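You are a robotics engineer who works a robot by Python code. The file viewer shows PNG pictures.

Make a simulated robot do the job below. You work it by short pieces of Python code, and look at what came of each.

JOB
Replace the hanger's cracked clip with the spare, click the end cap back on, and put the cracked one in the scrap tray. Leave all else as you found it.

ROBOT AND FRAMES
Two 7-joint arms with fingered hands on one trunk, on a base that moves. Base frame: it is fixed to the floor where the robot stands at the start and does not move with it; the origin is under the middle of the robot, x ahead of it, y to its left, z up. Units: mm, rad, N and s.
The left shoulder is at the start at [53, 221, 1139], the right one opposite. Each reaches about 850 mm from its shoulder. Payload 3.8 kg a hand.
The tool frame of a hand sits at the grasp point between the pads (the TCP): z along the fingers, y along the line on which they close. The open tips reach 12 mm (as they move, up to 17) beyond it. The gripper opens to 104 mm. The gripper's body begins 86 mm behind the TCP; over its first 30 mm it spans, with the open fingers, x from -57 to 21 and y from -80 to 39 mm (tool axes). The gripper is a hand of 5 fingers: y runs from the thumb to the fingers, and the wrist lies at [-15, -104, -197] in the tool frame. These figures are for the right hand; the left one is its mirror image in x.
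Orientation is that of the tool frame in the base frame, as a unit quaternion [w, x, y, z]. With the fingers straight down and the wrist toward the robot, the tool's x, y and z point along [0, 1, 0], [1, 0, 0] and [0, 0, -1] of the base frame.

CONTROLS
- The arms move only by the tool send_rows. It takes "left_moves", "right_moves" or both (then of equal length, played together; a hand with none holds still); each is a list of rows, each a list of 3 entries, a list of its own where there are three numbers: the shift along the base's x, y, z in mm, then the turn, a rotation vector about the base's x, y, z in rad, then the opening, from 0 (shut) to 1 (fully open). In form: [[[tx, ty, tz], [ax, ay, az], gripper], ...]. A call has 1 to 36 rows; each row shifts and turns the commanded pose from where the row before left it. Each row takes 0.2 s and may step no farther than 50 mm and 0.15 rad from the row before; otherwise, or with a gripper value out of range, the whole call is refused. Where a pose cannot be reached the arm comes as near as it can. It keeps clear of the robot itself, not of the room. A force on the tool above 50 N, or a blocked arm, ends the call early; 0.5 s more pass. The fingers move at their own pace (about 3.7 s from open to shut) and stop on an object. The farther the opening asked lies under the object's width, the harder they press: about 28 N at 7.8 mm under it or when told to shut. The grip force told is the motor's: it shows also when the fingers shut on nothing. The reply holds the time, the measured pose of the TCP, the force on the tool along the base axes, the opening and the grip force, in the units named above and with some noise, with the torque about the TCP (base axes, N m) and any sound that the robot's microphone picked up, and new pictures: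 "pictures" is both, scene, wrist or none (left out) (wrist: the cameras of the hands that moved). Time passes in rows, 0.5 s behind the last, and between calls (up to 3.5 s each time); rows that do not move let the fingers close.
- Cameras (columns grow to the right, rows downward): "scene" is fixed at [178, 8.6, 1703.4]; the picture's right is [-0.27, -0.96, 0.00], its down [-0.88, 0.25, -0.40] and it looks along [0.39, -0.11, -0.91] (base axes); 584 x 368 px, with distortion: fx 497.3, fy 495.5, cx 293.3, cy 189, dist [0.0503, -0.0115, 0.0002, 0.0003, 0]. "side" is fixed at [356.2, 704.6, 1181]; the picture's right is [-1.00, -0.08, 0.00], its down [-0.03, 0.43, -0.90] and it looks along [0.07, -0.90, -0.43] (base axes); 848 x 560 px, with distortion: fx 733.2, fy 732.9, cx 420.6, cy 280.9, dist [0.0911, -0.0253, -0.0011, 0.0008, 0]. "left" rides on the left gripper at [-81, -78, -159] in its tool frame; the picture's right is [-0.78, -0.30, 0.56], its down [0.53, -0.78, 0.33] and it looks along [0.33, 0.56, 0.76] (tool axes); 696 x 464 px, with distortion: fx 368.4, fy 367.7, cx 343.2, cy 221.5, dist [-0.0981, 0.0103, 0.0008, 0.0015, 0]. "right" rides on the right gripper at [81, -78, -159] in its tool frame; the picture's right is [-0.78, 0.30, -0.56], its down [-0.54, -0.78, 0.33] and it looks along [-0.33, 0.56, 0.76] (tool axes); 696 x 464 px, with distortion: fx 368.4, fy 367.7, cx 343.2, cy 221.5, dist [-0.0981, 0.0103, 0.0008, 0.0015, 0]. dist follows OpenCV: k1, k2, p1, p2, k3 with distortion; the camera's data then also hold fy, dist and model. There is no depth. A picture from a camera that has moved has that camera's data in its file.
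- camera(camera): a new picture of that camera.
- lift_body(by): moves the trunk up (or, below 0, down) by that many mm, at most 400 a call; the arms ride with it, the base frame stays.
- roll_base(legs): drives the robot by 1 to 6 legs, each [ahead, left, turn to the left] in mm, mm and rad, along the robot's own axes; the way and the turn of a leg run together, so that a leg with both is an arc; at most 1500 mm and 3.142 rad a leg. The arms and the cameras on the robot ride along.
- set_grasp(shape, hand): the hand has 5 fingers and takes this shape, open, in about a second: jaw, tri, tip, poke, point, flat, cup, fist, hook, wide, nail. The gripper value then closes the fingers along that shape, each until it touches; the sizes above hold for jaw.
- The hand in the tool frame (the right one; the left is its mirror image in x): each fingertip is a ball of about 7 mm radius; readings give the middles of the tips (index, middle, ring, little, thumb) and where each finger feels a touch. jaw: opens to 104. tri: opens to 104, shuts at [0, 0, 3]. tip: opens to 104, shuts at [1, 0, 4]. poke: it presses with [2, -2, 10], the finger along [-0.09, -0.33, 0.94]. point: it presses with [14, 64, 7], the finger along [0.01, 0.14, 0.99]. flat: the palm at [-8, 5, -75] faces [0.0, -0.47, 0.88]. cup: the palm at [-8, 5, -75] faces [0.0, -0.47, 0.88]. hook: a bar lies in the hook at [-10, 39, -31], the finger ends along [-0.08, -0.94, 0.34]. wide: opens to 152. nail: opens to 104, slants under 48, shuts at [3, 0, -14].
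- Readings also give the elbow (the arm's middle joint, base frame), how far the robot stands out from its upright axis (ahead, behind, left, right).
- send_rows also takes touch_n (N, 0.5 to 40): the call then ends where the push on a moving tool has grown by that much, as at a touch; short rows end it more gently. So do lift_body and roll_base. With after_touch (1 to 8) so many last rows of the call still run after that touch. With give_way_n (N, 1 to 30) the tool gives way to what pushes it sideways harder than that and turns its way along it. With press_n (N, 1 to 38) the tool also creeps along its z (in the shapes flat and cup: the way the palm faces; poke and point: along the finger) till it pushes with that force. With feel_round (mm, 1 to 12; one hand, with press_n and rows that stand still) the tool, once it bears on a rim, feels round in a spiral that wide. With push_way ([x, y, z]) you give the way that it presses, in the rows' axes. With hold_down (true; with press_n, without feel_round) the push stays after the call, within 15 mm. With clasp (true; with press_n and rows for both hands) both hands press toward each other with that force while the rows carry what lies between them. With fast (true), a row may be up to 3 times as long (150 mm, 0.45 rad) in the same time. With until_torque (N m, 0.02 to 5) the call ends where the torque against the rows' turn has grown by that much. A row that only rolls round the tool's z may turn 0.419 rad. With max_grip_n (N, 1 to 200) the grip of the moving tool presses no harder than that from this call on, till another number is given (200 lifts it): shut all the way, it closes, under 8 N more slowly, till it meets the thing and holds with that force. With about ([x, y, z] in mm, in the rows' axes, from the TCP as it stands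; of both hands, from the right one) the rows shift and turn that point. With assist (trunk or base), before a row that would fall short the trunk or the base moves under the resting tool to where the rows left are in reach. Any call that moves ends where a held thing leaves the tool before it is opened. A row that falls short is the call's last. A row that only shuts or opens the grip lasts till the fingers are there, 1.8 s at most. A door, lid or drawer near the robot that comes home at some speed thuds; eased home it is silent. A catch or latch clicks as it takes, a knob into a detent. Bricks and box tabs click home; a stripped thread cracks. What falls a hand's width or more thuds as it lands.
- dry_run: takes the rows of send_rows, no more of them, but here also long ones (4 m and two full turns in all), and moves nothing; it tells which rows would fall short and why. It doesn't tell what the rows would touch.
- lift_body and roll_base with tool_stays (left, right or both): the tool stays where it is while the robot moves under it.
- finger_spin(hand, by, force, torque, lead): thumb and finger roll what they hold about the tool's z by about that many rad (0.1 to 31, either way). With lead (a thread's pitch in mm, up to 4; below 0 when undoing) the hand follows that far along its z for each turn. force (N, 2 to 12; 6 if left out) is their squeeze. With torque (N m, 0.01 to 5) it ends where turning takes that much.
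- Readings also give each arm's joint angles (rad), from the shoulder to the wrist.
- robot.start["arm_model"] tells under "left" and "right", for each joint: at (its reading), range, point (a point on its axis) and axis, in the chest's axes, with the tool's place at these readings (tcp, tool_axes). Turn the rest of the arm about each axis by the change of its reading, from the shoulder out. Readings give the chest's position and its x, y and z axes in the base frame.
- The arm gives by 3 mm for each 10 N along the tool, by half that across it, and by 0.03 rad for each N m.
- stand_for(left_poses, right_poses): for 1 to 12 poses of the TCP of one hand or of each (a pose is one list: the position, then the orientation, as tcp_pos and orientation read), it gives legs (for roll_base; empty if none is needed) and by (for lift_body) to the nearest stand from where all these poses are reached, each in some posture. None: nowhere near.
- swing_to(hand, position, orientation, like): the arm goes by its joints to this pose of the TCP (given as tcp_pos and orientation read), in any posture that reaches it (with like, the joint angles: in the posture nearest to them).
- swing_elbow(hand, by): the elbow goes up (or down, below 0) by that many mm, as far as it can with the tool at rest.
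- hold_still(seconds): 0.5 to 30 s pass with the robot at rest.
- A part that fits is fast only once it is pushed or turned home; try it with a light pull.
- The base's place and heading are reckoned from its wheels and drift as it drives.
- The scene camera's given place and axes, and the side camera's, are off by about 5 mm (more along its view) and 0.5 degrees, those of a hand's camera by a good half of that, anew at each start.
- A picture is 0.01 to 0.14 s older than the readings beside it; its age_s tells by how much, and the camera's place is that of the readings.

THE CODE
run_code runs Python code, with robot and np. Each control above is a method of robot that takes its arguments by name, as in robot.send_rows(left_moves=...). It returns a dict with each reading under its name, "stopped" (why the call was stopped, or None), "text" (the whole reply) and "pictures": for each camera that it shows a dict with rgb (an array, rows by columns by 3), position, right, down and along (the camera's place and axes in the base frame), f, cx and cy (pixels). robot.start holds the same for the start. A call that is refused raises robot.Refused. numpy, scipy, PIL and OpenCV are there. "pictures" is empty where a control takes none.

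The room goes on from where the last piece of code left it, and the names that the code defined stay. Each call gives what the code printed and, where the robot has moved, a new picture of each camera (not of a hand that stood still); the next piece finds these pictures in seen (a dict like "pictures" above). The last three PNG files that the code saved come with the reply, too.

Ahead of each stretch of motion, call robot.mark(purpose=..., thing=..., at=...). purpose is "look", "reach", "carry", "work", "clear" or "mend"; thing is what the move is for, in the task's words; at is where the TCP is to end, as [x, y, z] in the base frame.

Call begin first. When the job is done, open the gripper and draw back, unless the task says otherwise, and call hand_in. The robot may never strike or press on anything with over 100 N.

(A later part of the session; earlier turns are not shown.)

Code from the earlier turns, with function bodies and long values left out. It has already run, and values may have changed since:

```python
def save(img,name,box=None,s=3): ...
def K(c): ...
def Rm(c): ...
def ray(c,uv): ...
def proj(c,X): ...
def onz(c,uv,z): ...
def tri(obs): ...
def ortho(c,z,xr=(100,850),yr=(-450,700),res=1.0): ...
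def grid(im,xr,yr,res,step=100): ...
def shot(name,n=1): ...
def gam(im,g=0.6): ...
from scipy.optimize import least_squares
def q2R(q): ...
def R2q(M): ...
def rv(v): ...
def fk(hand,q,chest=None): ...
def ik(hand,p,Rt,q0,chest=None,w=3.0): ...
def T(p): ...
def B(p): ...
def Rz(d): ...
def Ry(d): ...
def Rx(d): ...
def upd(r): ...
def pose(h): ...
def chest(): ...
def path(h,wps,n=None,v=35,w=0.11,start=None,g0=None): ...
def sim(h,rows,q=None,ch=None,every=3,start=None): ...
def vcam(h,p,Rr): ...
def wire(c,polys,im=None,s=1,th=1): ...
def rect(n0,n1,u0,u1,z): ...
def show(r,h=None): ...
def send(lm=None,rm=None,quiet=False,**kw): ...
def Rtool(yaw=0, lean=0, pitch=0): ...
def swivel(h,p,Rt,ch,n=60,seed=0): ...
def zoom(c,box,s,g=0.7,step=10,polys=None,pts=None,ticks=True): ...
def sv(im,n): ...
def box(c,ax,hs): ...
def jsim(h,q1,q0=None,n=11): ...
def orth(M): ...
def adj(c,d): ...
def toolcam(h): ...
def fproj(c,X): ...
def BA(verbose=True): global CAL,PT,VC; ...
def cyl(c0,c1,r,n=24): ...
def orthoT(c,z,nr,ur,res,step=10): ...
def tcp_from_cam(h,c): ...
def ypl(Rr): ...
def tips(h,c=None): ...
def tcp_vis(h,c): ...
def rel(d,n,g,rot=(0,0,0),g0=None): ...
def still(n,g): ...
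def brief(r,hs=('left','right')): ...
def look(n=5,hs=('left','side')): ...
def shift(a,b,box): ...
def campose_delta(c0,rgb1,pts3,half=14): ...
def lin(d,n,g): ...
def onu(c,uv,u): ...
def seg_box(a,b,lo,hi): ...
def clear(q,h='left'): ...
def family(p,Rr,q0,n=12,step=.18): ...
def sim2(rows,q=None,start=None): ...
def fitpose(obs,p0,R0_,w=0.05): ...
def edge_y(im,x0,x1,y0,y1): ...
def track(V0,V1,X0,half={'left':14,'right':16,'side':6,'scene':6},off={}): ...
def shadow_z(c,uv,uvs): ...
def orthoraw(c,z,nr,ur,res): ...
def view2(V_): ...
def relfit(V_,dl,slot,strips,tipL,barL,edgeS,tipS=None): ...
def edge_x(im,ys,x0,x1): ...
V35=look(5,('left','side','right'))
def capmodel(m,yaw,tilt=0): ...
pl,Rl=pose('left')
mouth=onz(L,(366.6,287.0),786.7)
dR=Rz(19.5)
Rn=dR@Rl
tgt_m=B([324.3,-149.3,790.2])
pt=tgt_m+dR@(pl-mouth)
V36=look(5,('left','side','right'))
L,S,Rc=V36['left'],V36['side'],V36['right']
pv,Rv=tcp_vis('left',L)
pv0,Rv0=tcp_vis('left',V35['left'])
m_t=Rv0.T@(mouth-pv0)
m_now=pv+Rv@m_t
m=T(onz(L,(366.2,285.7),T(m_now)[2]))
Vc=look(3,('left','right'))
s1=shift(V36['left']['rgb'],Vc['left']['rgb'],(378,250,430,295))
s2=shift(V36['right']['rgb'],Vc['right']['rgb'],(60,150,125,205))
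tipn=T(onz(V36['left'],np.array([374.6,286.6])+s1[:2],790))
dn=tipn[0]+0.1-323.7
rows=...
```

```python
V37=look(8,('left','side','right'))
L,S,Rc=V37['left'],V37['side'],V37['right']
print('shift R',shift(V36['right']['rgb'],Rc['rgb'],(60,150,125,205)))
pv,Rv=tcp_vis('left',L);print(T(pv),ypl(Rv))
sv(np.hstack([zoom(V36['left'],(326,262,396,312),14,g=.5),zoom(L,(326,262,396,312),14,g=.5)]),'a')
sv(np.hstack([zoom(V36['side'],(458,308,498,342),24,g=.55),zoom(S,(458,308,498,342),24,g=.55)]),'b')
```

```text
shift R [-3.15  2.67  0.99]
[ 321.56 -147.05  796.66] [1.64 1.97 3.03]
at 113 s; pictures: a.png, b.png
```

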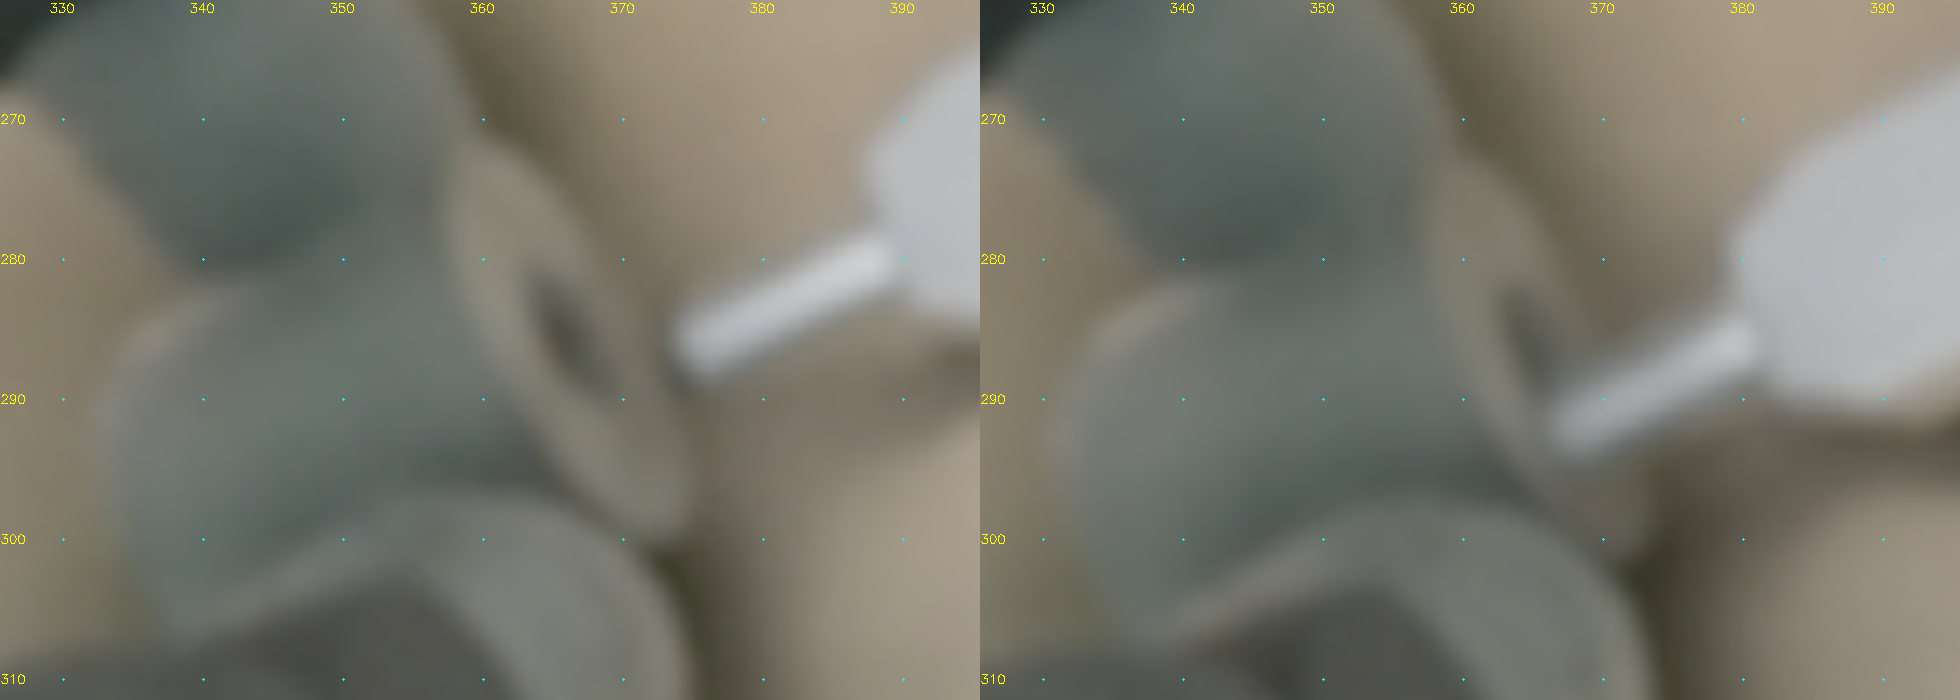

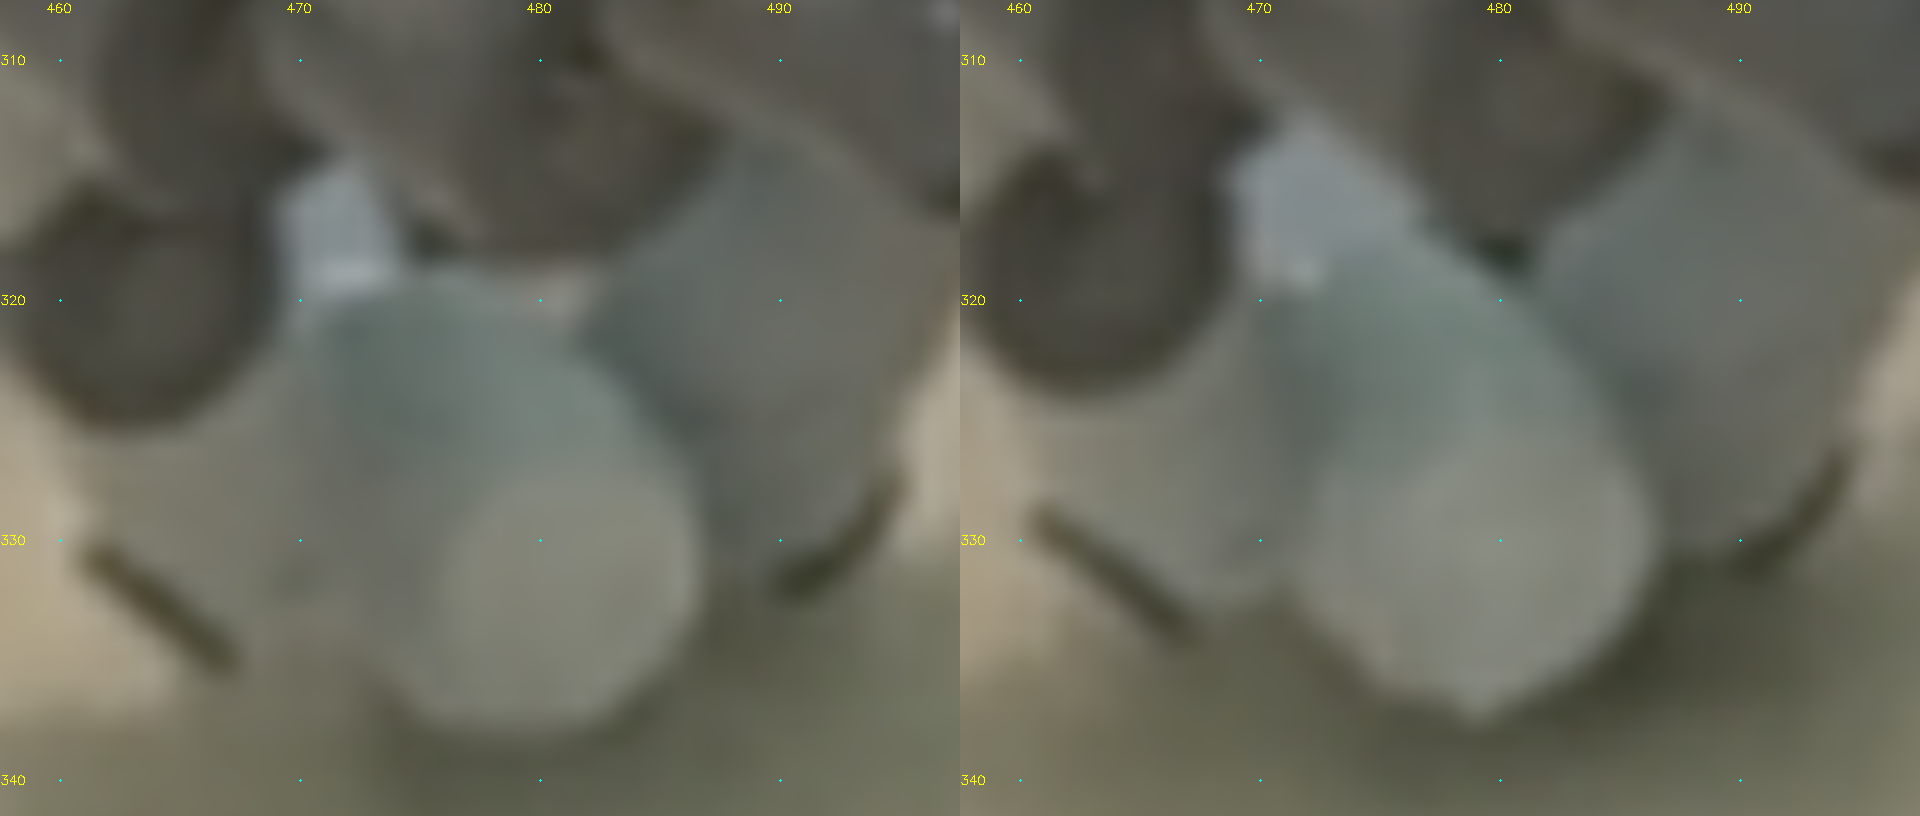

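```python
print(np.array([T(x) for x in tips('right')]).round(1))
print(np.array([T(x) for x in tips('left')]).round(1))
sv(np.hstack([gam(V35['right']['rgb'],.7),gam(V37['right']['rgb'],.7)]),'a')
sv(np.hstack([zoom(V35['side'],(360,190,460,290),9),zoom(V37['side'],(360,190,460,290),9)]),'b')
```

```text
[[ 338.6 -354.5  792. ]
 [ 336.7 -370.7  788.4]
 [ 334.9 -388.3  788.1]
 [ 333.7 -405.6  796. ]
 [ 303.3 -360.2  790.2]]
[[ 333.  -147.2  792.9]
 [ 317.5 -135.6  854.1]
 [ 314.  -119.1  860.4]
 [ 312.3 -107.7  864.2]
 [ 309.1 -146.8  792.8]]
at 113 s; pictures: a.png, b.png
```

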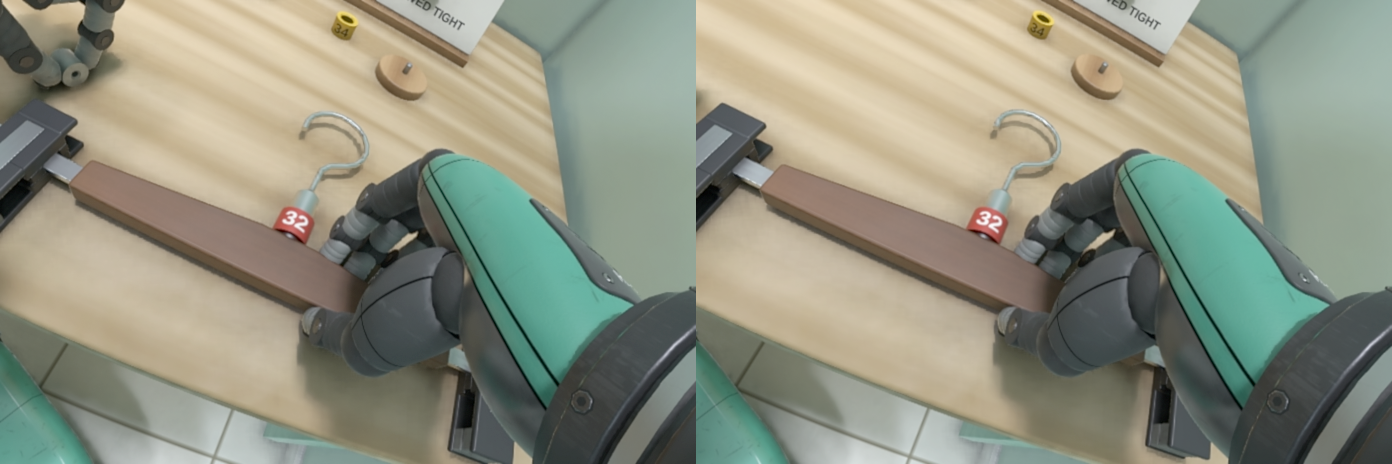

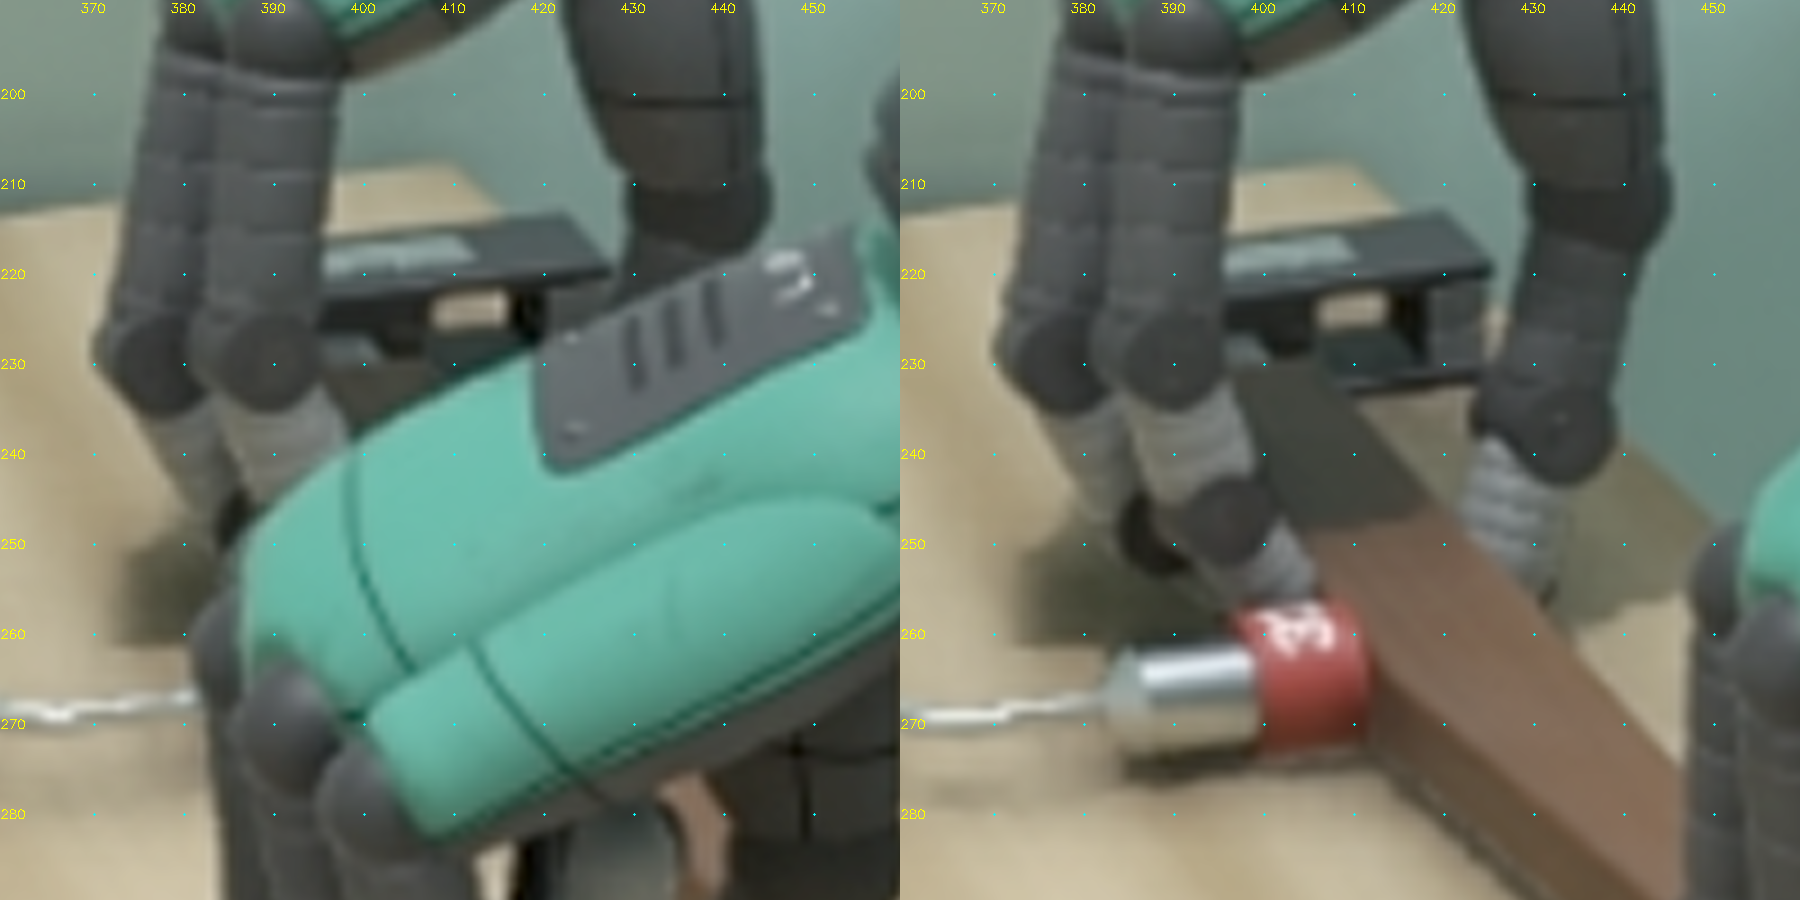

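```python
robot.mark(purpose='mend',thing='end cap',at=[float(x) for x in pose('left')[0]+B([-3.9,2.0,0.3])])
rows=[[B([-0.4,1.9,0]).tolist(),[0,0,0],0.0],[B([-3.5,0.3,0.3]).tolist(),[0,0,0],0.0]]
r=brief(send(lm=rows,quiet=True))
V38=look(8,('left','side','right'))
L,S,Rc=V38['left'],V38['side'],V38['right']
print('shift R',shift(V37['right']['rgb'],Rc['rgb'],(60,150,125,205)))
pv,Rv=tcp_vis('left',L);print(T(pv),ypl(Rv))
sv(np.hstack([zoom(L,(326,262,396,312),14,g=.5),zoom(S,(455,308,504,343),20,g=.55)]),'a')
```

```text
stopped: None t 113.5
left T [ 317.84 -144.65  795.8 ] ypl [1.75 1.94 2.96] F [ 0.13 -1.16 -0.9 ] M [ 0.02  0.05 -0.02] open 12.1 grip 13.3 elb [171. 202. 977.]
right T [ 321.67 -360.06  793.6 ] ypl [ -1.15 -13.2    1.93] F [ 0.09 -0.04  1.2 ] M [ 0.01 -0.03  0.06] open 17.6 grip 27.6 elb [-111. -363. 1019.]
   left_touch : [[-1.1, 7.4, 3.9], None, None, None, [0.1, -8.2, 1.4]]
   right_touch : [[5.7, 13.8, 4.0], [-10.9, 10.7, 2.3], [-28.9, 10.0, 1.0], [-42.9, 7.8, -11.8], [0.1, -15.1, 2.9]]
shift R [ 1.46 -1.5   0.99]
[ 318.64 -144.51  795.65] [1.62 1.88 3.02]
at 113 s; pictures: scene, left, side, a.png
```

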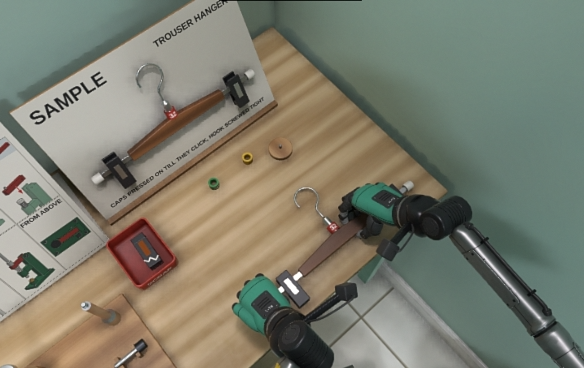

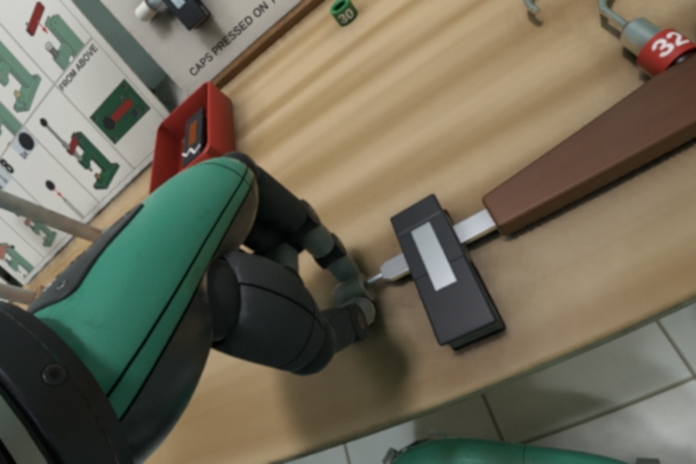

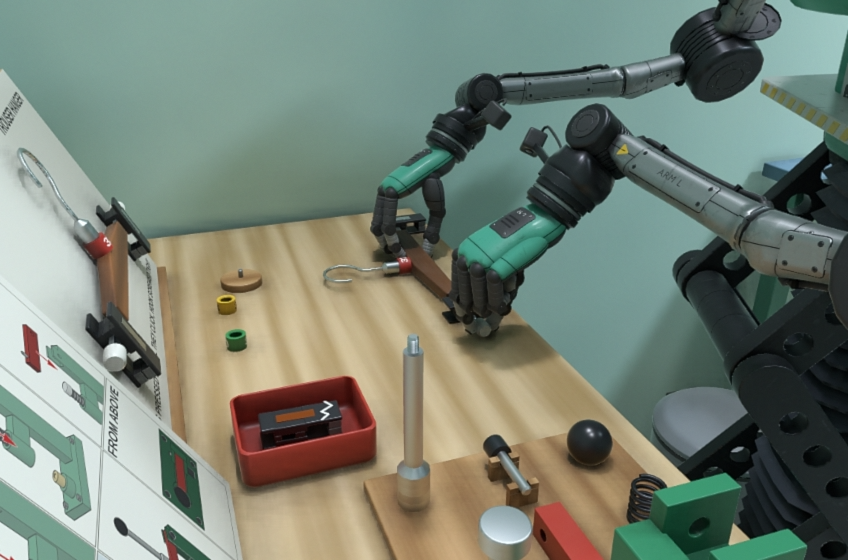

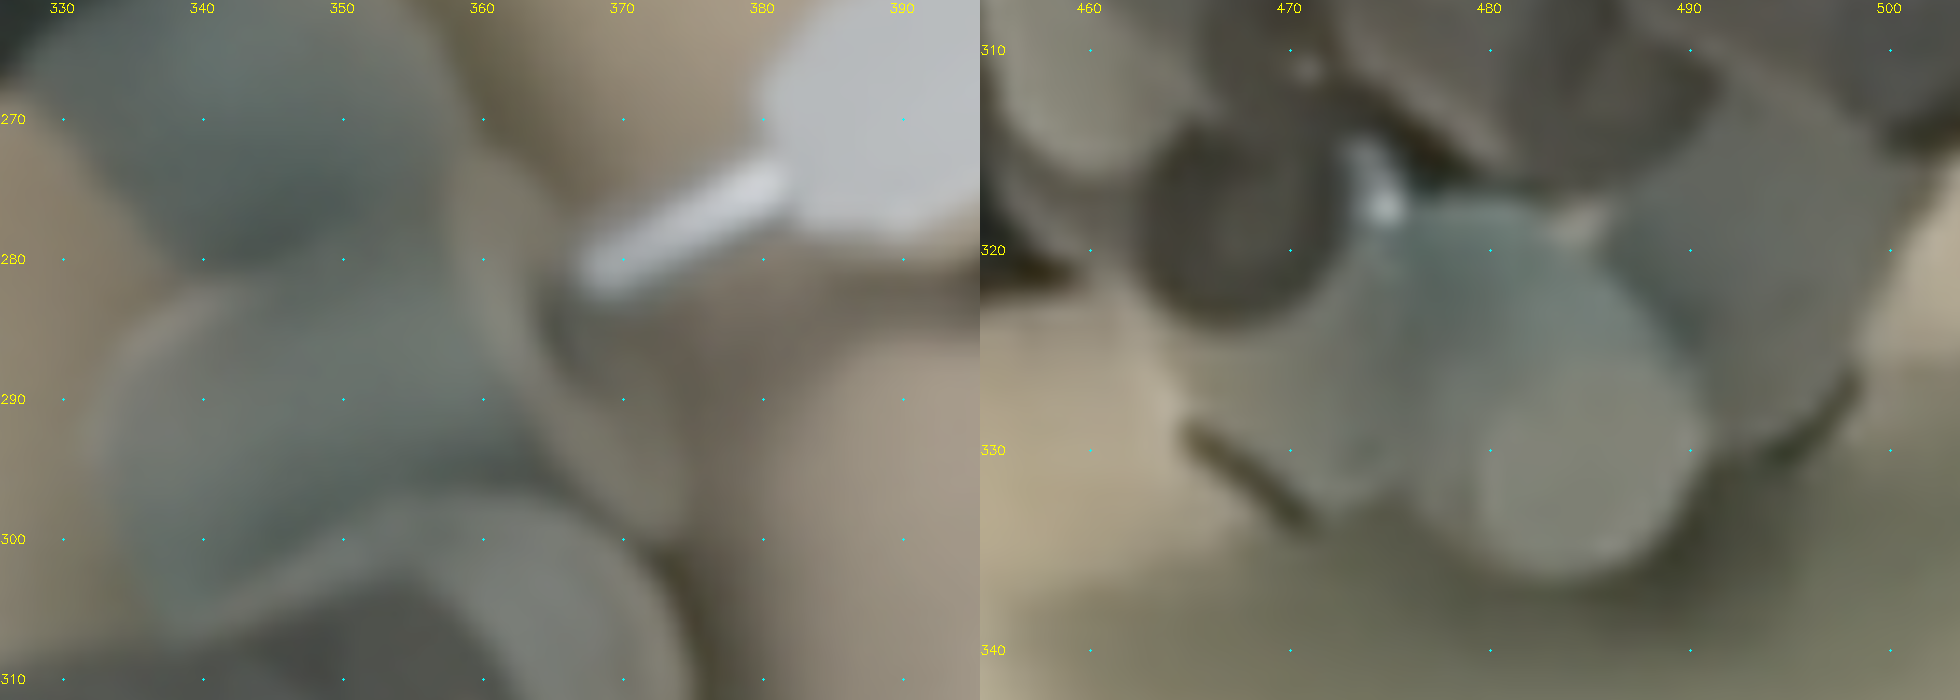

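```python
def moved(Va,Vb):
    La,Lb=Va['left'],Vb['left'];Sa,Sb=Va['side'],Vb['side']
    obs=[]
    for bx,z in (((180,110,215,165),800),((330,14,370,34),788),((200,85,238,120),815),((560,300,690,370),780)):
        s=shift(La['rgb'],Lb['rgb'],bx);c=np.array([(bx[0]+bx[2])/2,(bx[1]+bx[3])/2]);obs.append((onz(La,c,z),c+s[:2],s[2]))
    bx=(470,215,540,265);s=shift(Sa['rgb'],Sb['rgb'],bx);c=np.array([505,240.]);P=B(onu(Sa,c,-110))
    def f(d):
        return np.r_[np.concatenate([fproj(La,X-B(d))-uv for X,uv,q in obs[:3]]),fproj(Sa,P+B(d))-c-s[:2]]
    o=least_squares(f,[0,0,0]);return o.x,o.fun.round(2),[round(q,2) for _,_,q in obs]
print(moved(V36,V37));print(moved(V37,V38));print(moved(V36,V38))
d=moved(V36,V38)[0]
m38=np.array([323.7,-149.3,790.6])+d;print(m38)
sv(np.hstack([zoom(V36['side'],(462,312,498,342),27,g=.55,polys=[(p,(255,0,0)) for p in capmodel([323.7,-149.3,790.6],-1.7)]),zoom(V38['side'],(462,312,498,342),27,g=.55,polys=[(p,(255,0,0)) for p in capmodel(m38,-1.7)])]),'a')
```

```text
(array([-1.82, -5.41, -1.51]), array([ 0.54, -0.06, -0.08,  0.09, -0.38, -0.03, -0.04,  0.09]), [np.float64(0.98), np.float64(0.99), np.float64(0.99), np.float64(0.99)])
(array([-3.85,  2.06,  0.49]), array([-0.09,  0.3 , -0.08,  0.05,  0.16, -0.47, -0.12, -0.1 ]), [np.float64(0.93), np.float64(1.0), np.float64(0.99), np.float64(0.99)])
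(array([-5.77, -3.33, -1.05]), array([ 0.44,  0.36, -0.13,  0.1 , -0.25, -0.52, -0.1 , -0.01]), [np.float64(0.93), np.float64(0.99), np.float64(0.99), np.float64(0.98)])
[ 317.93 -152.63  789.55]
at 113 s; pictures: a.png
```

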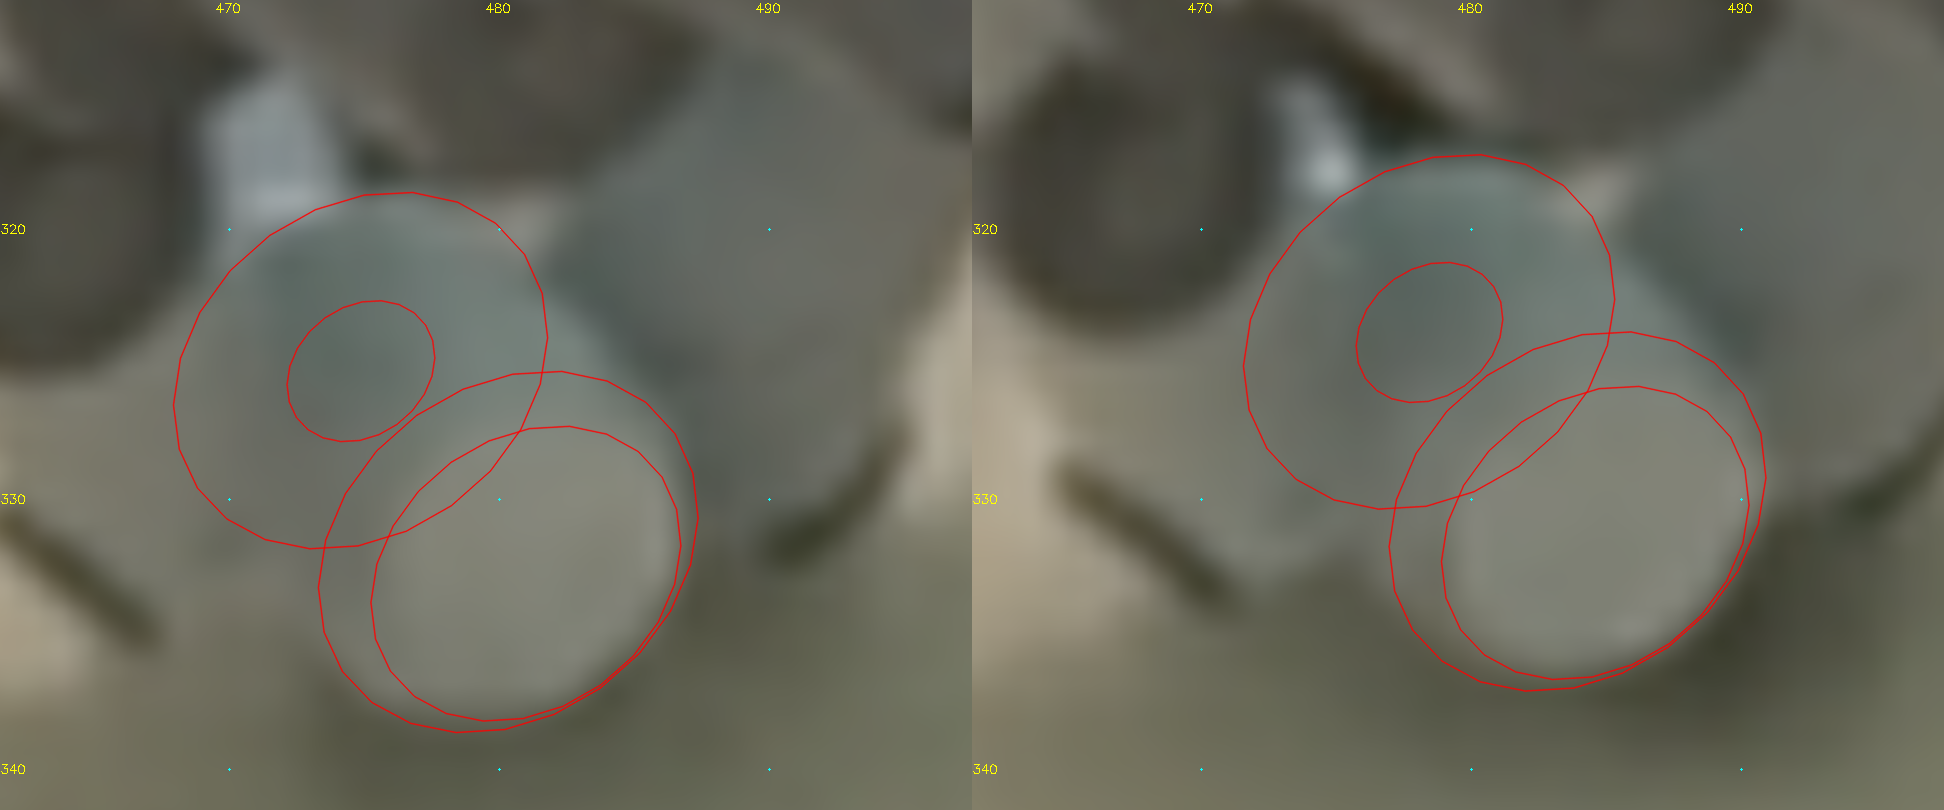

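```python
Vc=look(3,('left','right'))
s1=shift(V38['left']['rgb'],Vc['left']['rgb'],(378,245,430,290));print(s1)
if np.hypot(*s1[:2])<0.7:
    robot.mark(purpose='work',thing='end cap',at=[float(x) for x in pose('left')[0]+B([1.8,-10.5,0.45])])
    rows=[[B([1.9,-0.7,0.45]).tolist(),[0,0,0],0.0],[B([0,-2.5,0]).tolist(),[0,0,0],0.0],[B([0,-2.8,0]).tolist(),[0,0,0],0.0]]
    r=brief(send(lm=rows,touch_n=4,quiet=True))
    V39=look(6,('left','side','right'))
    L,S,Rc=V39['left'],V39['side'],V39['right']
    print('shift R',shift(V38['right']['rgb'],Rc['rgb'],(60,150,125,205)),moved(V38,V39))
    sv(np.hstack([zoom(L,(326,262,396,312),14,g=.5),zoom(S,(455,308,504,343),20,g=.55)]),'a')
```

```text
[-0.01 -0.01  1.  ]
stopped: None t 114.4
left T [ 318.87 -150.3   795.8 ] ypl [1.75 1.88 3.05] F [-0.03  0.89  0.3 ] M [0.03 0.02 0.02] open 12.1 grip 12.7 elb [171. 198. 980.]
right T [ 321.54 -360.11  793.7 ] ypl [ -1.15 -13.2    1.93] F [-0.31 -0.19  1.6 ] M [0.03 0.01 0.04] open 17.6 grip 28.3 elb [-111. -363. 1019.]
   left_touch : [[-1.4, 7.4, 4.2], None, None, None, [-0.2, -7.7, 2.8]]
   right_touch : [[5.9, 13.5, 4.7], [-11.2, 11.0, 3.7], [-27.3, 9.8, 1.3], None, [-1.1, -14.8, 2.7]]
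shift R [-0.19  0.49  0.99] (array([ 1.5 , -5.16,  0.64]), array([ 0.3 , -0.27,  0.03,  0.11, -0.28,  0.51,  0.28,  0.35]), [np.float64(0.92), np.float64(1.0), np.float64(0.99), np.float64(0.99)])
at 114 s; pictures: scene, left, side, a.png
```

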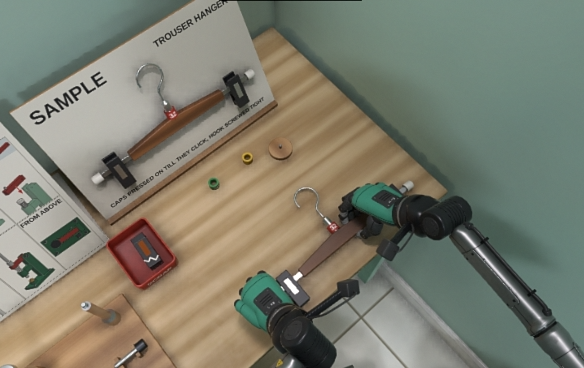

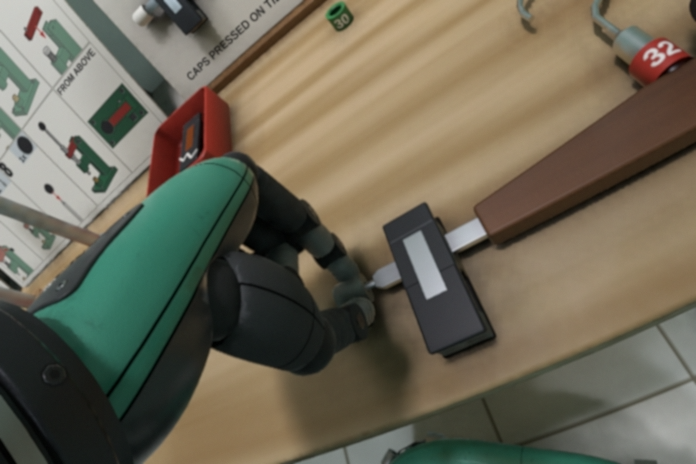

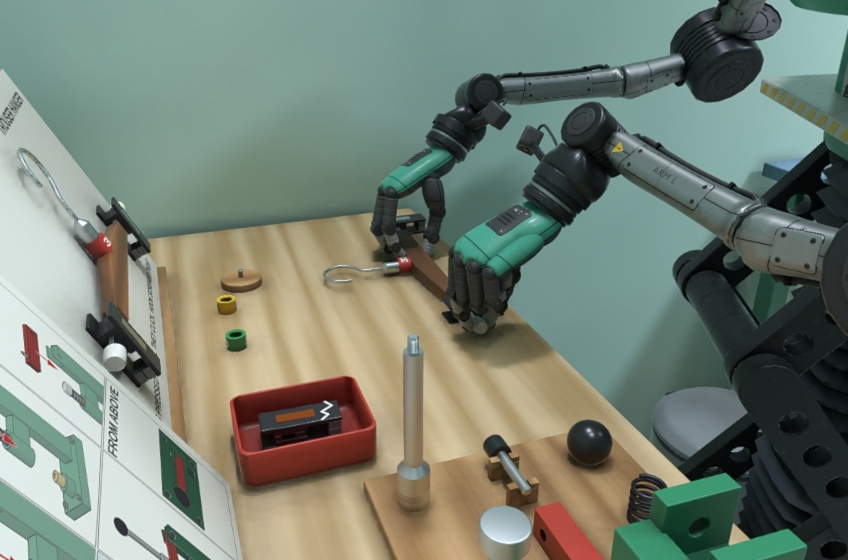

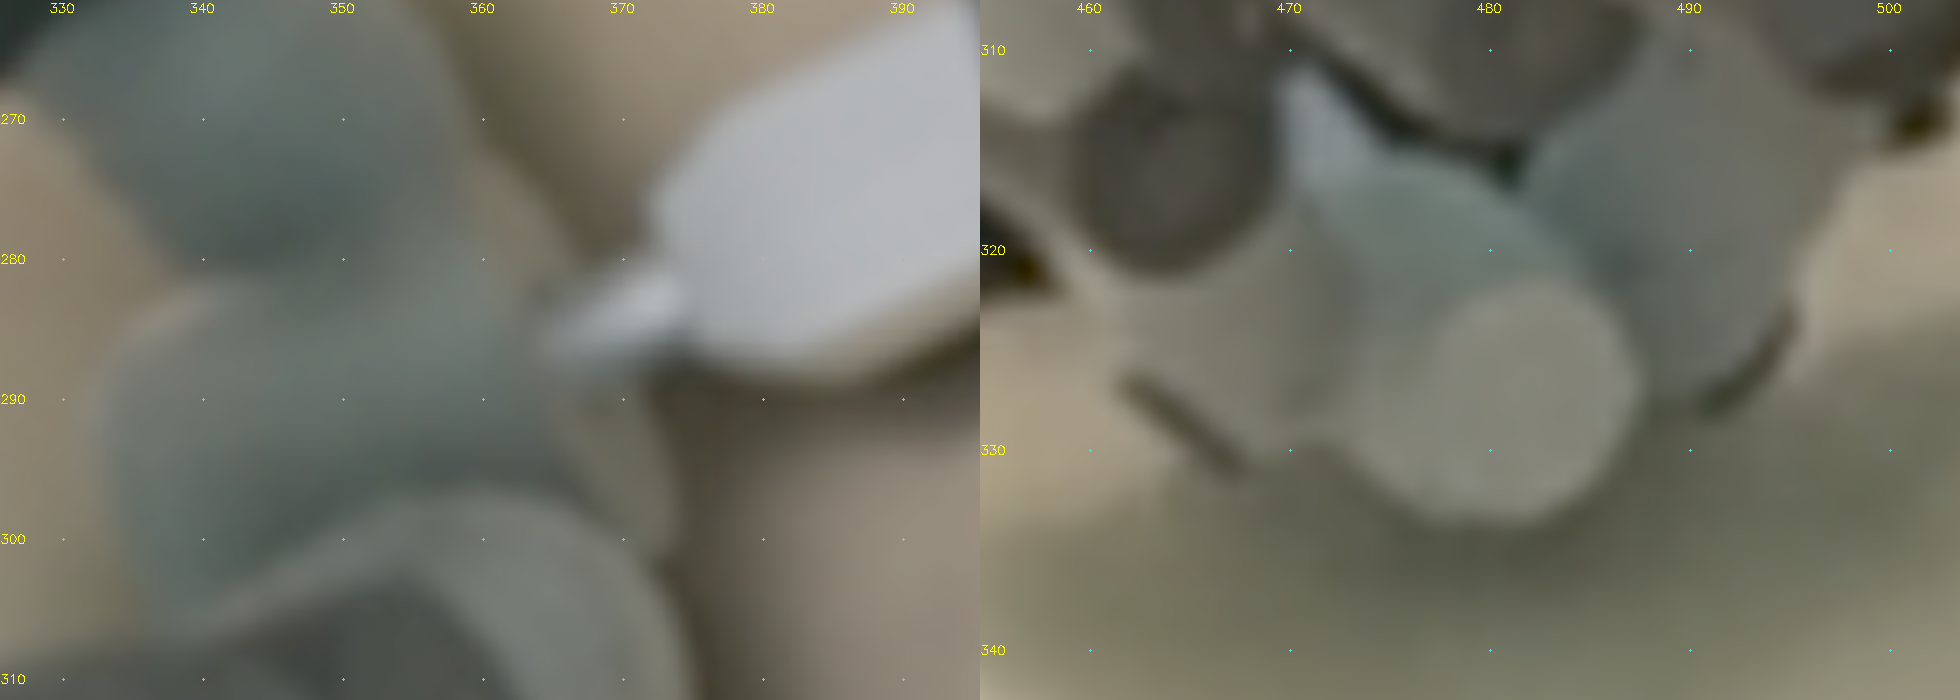

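```python
rows=[[B([0,-0.8,-0.9]).tolist(),[0,0,0],0.0],[B([0,-1.4,-0.2]).tolist(),[0,0,0],0.0]]+[[B([-0.02,-1.5,0]).tolist(),[0,0,0],0.0]]*4
r=brief(send(lm=rows,touch_n=12,quiet=True))
V40=look(6,('left','side','right'))
L,S,Rc=V40['left'],V40['side'],V40['right']
print('shift R',shift(V39['right']['rgb'],Rc['rgb'],(60,150,125,205)),moved(V39,V40))
sv(np.hstack([zoom(L,(320,262,390,312),14,g=.5),zoom(S,(455,305,504,340),20,g=.55)]),'a')
```

```text
stopped: None t 116.0
left T [ 320.48 -157.09  796.1 ] ypl [1.75 1.79 2.99] F [-0.46  4.5  -0.5 ] M [ 0.   -0.02  0.  ] open 12.0 grip 12.9 elb [174. 187. 978.]
right T [ 322.21 -361.29  794.2 ] ypl [ -1.13 -13.17   2.09] F [-0.12 -3.14  0.9 ] M [ 0.01 -0.    0.04] open 17.6 grip 27.7 elb [-111. -363. 1019.]
   left_touch : [[-1.1, 6.7, 4.9], None, None, None, [0.1, -7.6, 2.3]]
   right_touch : [[5.9, 12.7, 3.9], [-11.1, 11.6, 2.9], [-27.8, 9.0, 0.0], None, [-0.8, -14.8, 2.4]]
   heard : snap
shift R [-0.03 -0.25  0.99] (array([ 0.58, -6.89, -1.  ]), array([ 0.6 , -0.12, -0.03,  0.09, -0.49,  0.22,  0.12,  0.23]), [np.float64(0.96), np.float64(0.99), np.float64(0.99), np.float64(0.99)])
at 116 s; pictures: scene, left, side, a.png
```

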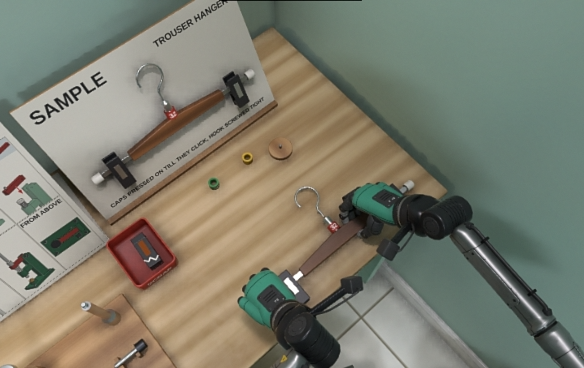

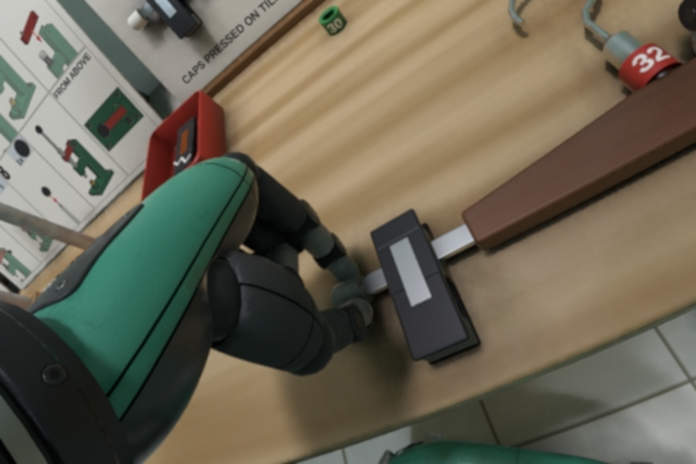

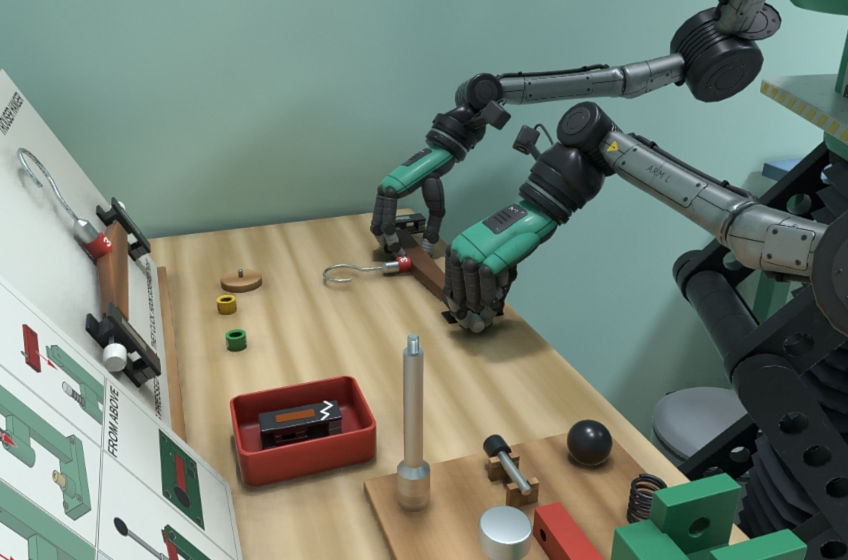

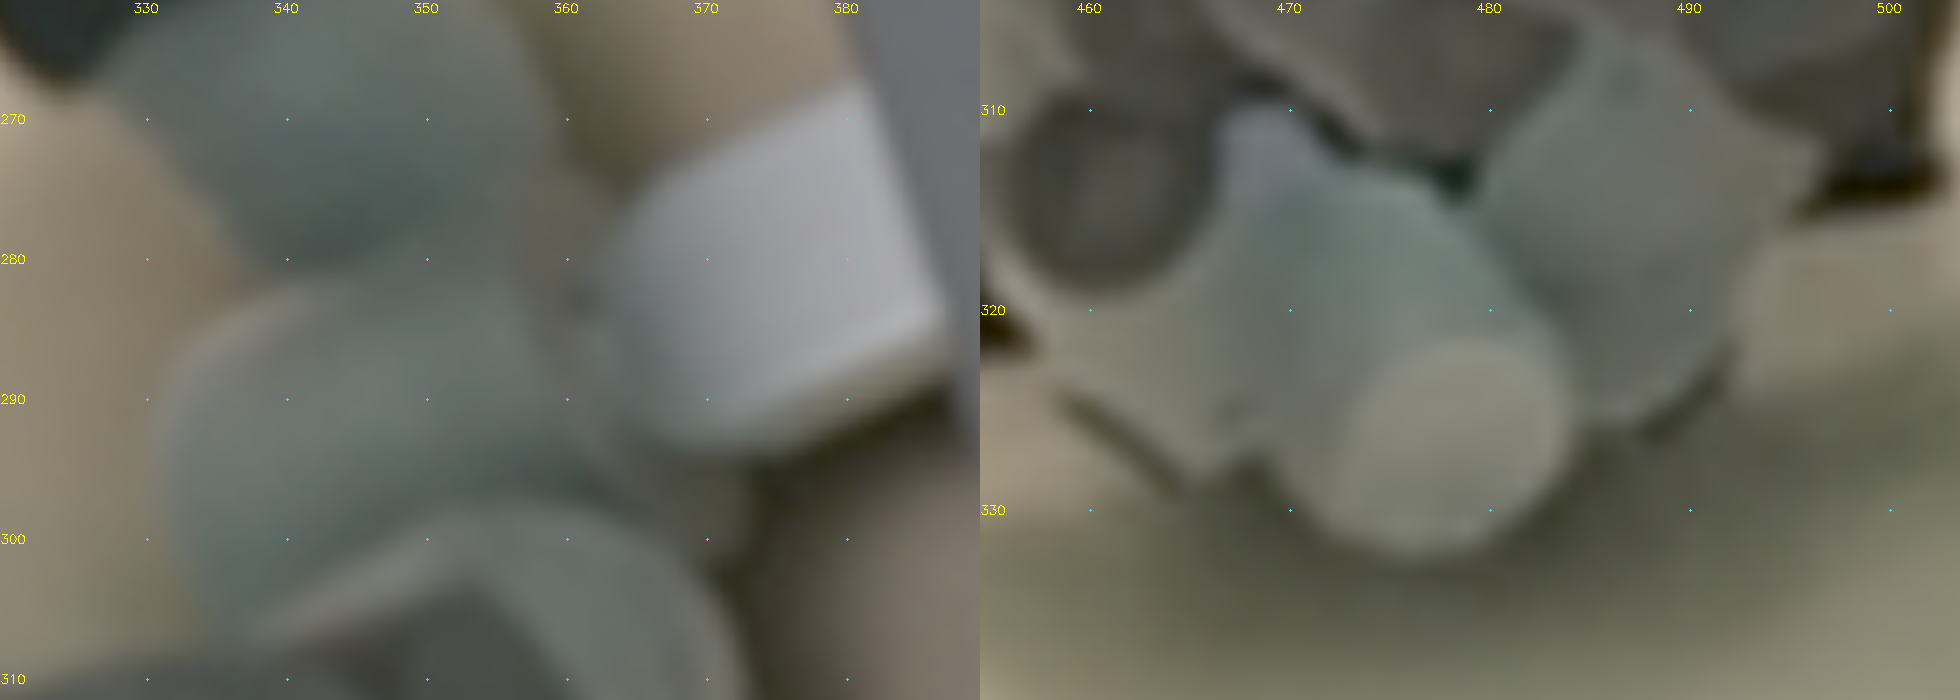

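```python
robot.mark(purpose='work',thing='end cap',at=[float(x) for x in pose('left')[0]+B([0,4.5,0])])
r=brief(send(lm=lin([0.05,5.8,0],3,0.0),quiet=True))
V41=look(6,('left','side','right'))
L,S,Rc=V41['left'],V41['side'],V41['right']
print('shift R',shift(V40['right']['rgb'],Rc['rgb'],(60,150,125,205)),moved(V40,V41))
sv(np.hstack([zoom(V40['left'],(320,262,390,312),14,g=.5),zoom(L,(320,262,390,312),14,g=.5)]),'a')
```

```text
stopped: None t 117.0
left T [ 320.37 -153.74  796.4 ] ypl [1.59 2.04 3.02] F [ 0.03 -2.33 -0.1 ] M [ 0.01  0.   -0.04] open 12.1 grip 12.4 elb [173. 190. 978.]
right T [ 321.41 -358.73  795.5 ] ypl [ -1.13 -13.42   2.06] F [0.06 2.28 1.7 ] M [0.03 0.01 0.09] open 17.6 grip 27.7 elb [-111. -363. 1019.]
   left_touch : [[-1.5, 6.6, 4.0], None, None, None, [-0.5, -7.6, 2.9]]
   right_touch : [[6.3, 14.0, 3.9], [-10.8, 11.0, 3.1], [-28.9, 9.7, 1.6], None, [-1.2, -14.9, 2.5]]
shift R [0.21 0.71 0.96] (array([-0.46,  3.12,  0.22]), array([-0.2 , -0.11, -0.1 , -0.18,  0.28, -0.14, -0.33, -0.33]), [np.float64(0.95), np.float64(1.0), np.float64(1.0), np.float64(0.99)])
at 117 s; pictures: scene, left, side, a.png
```

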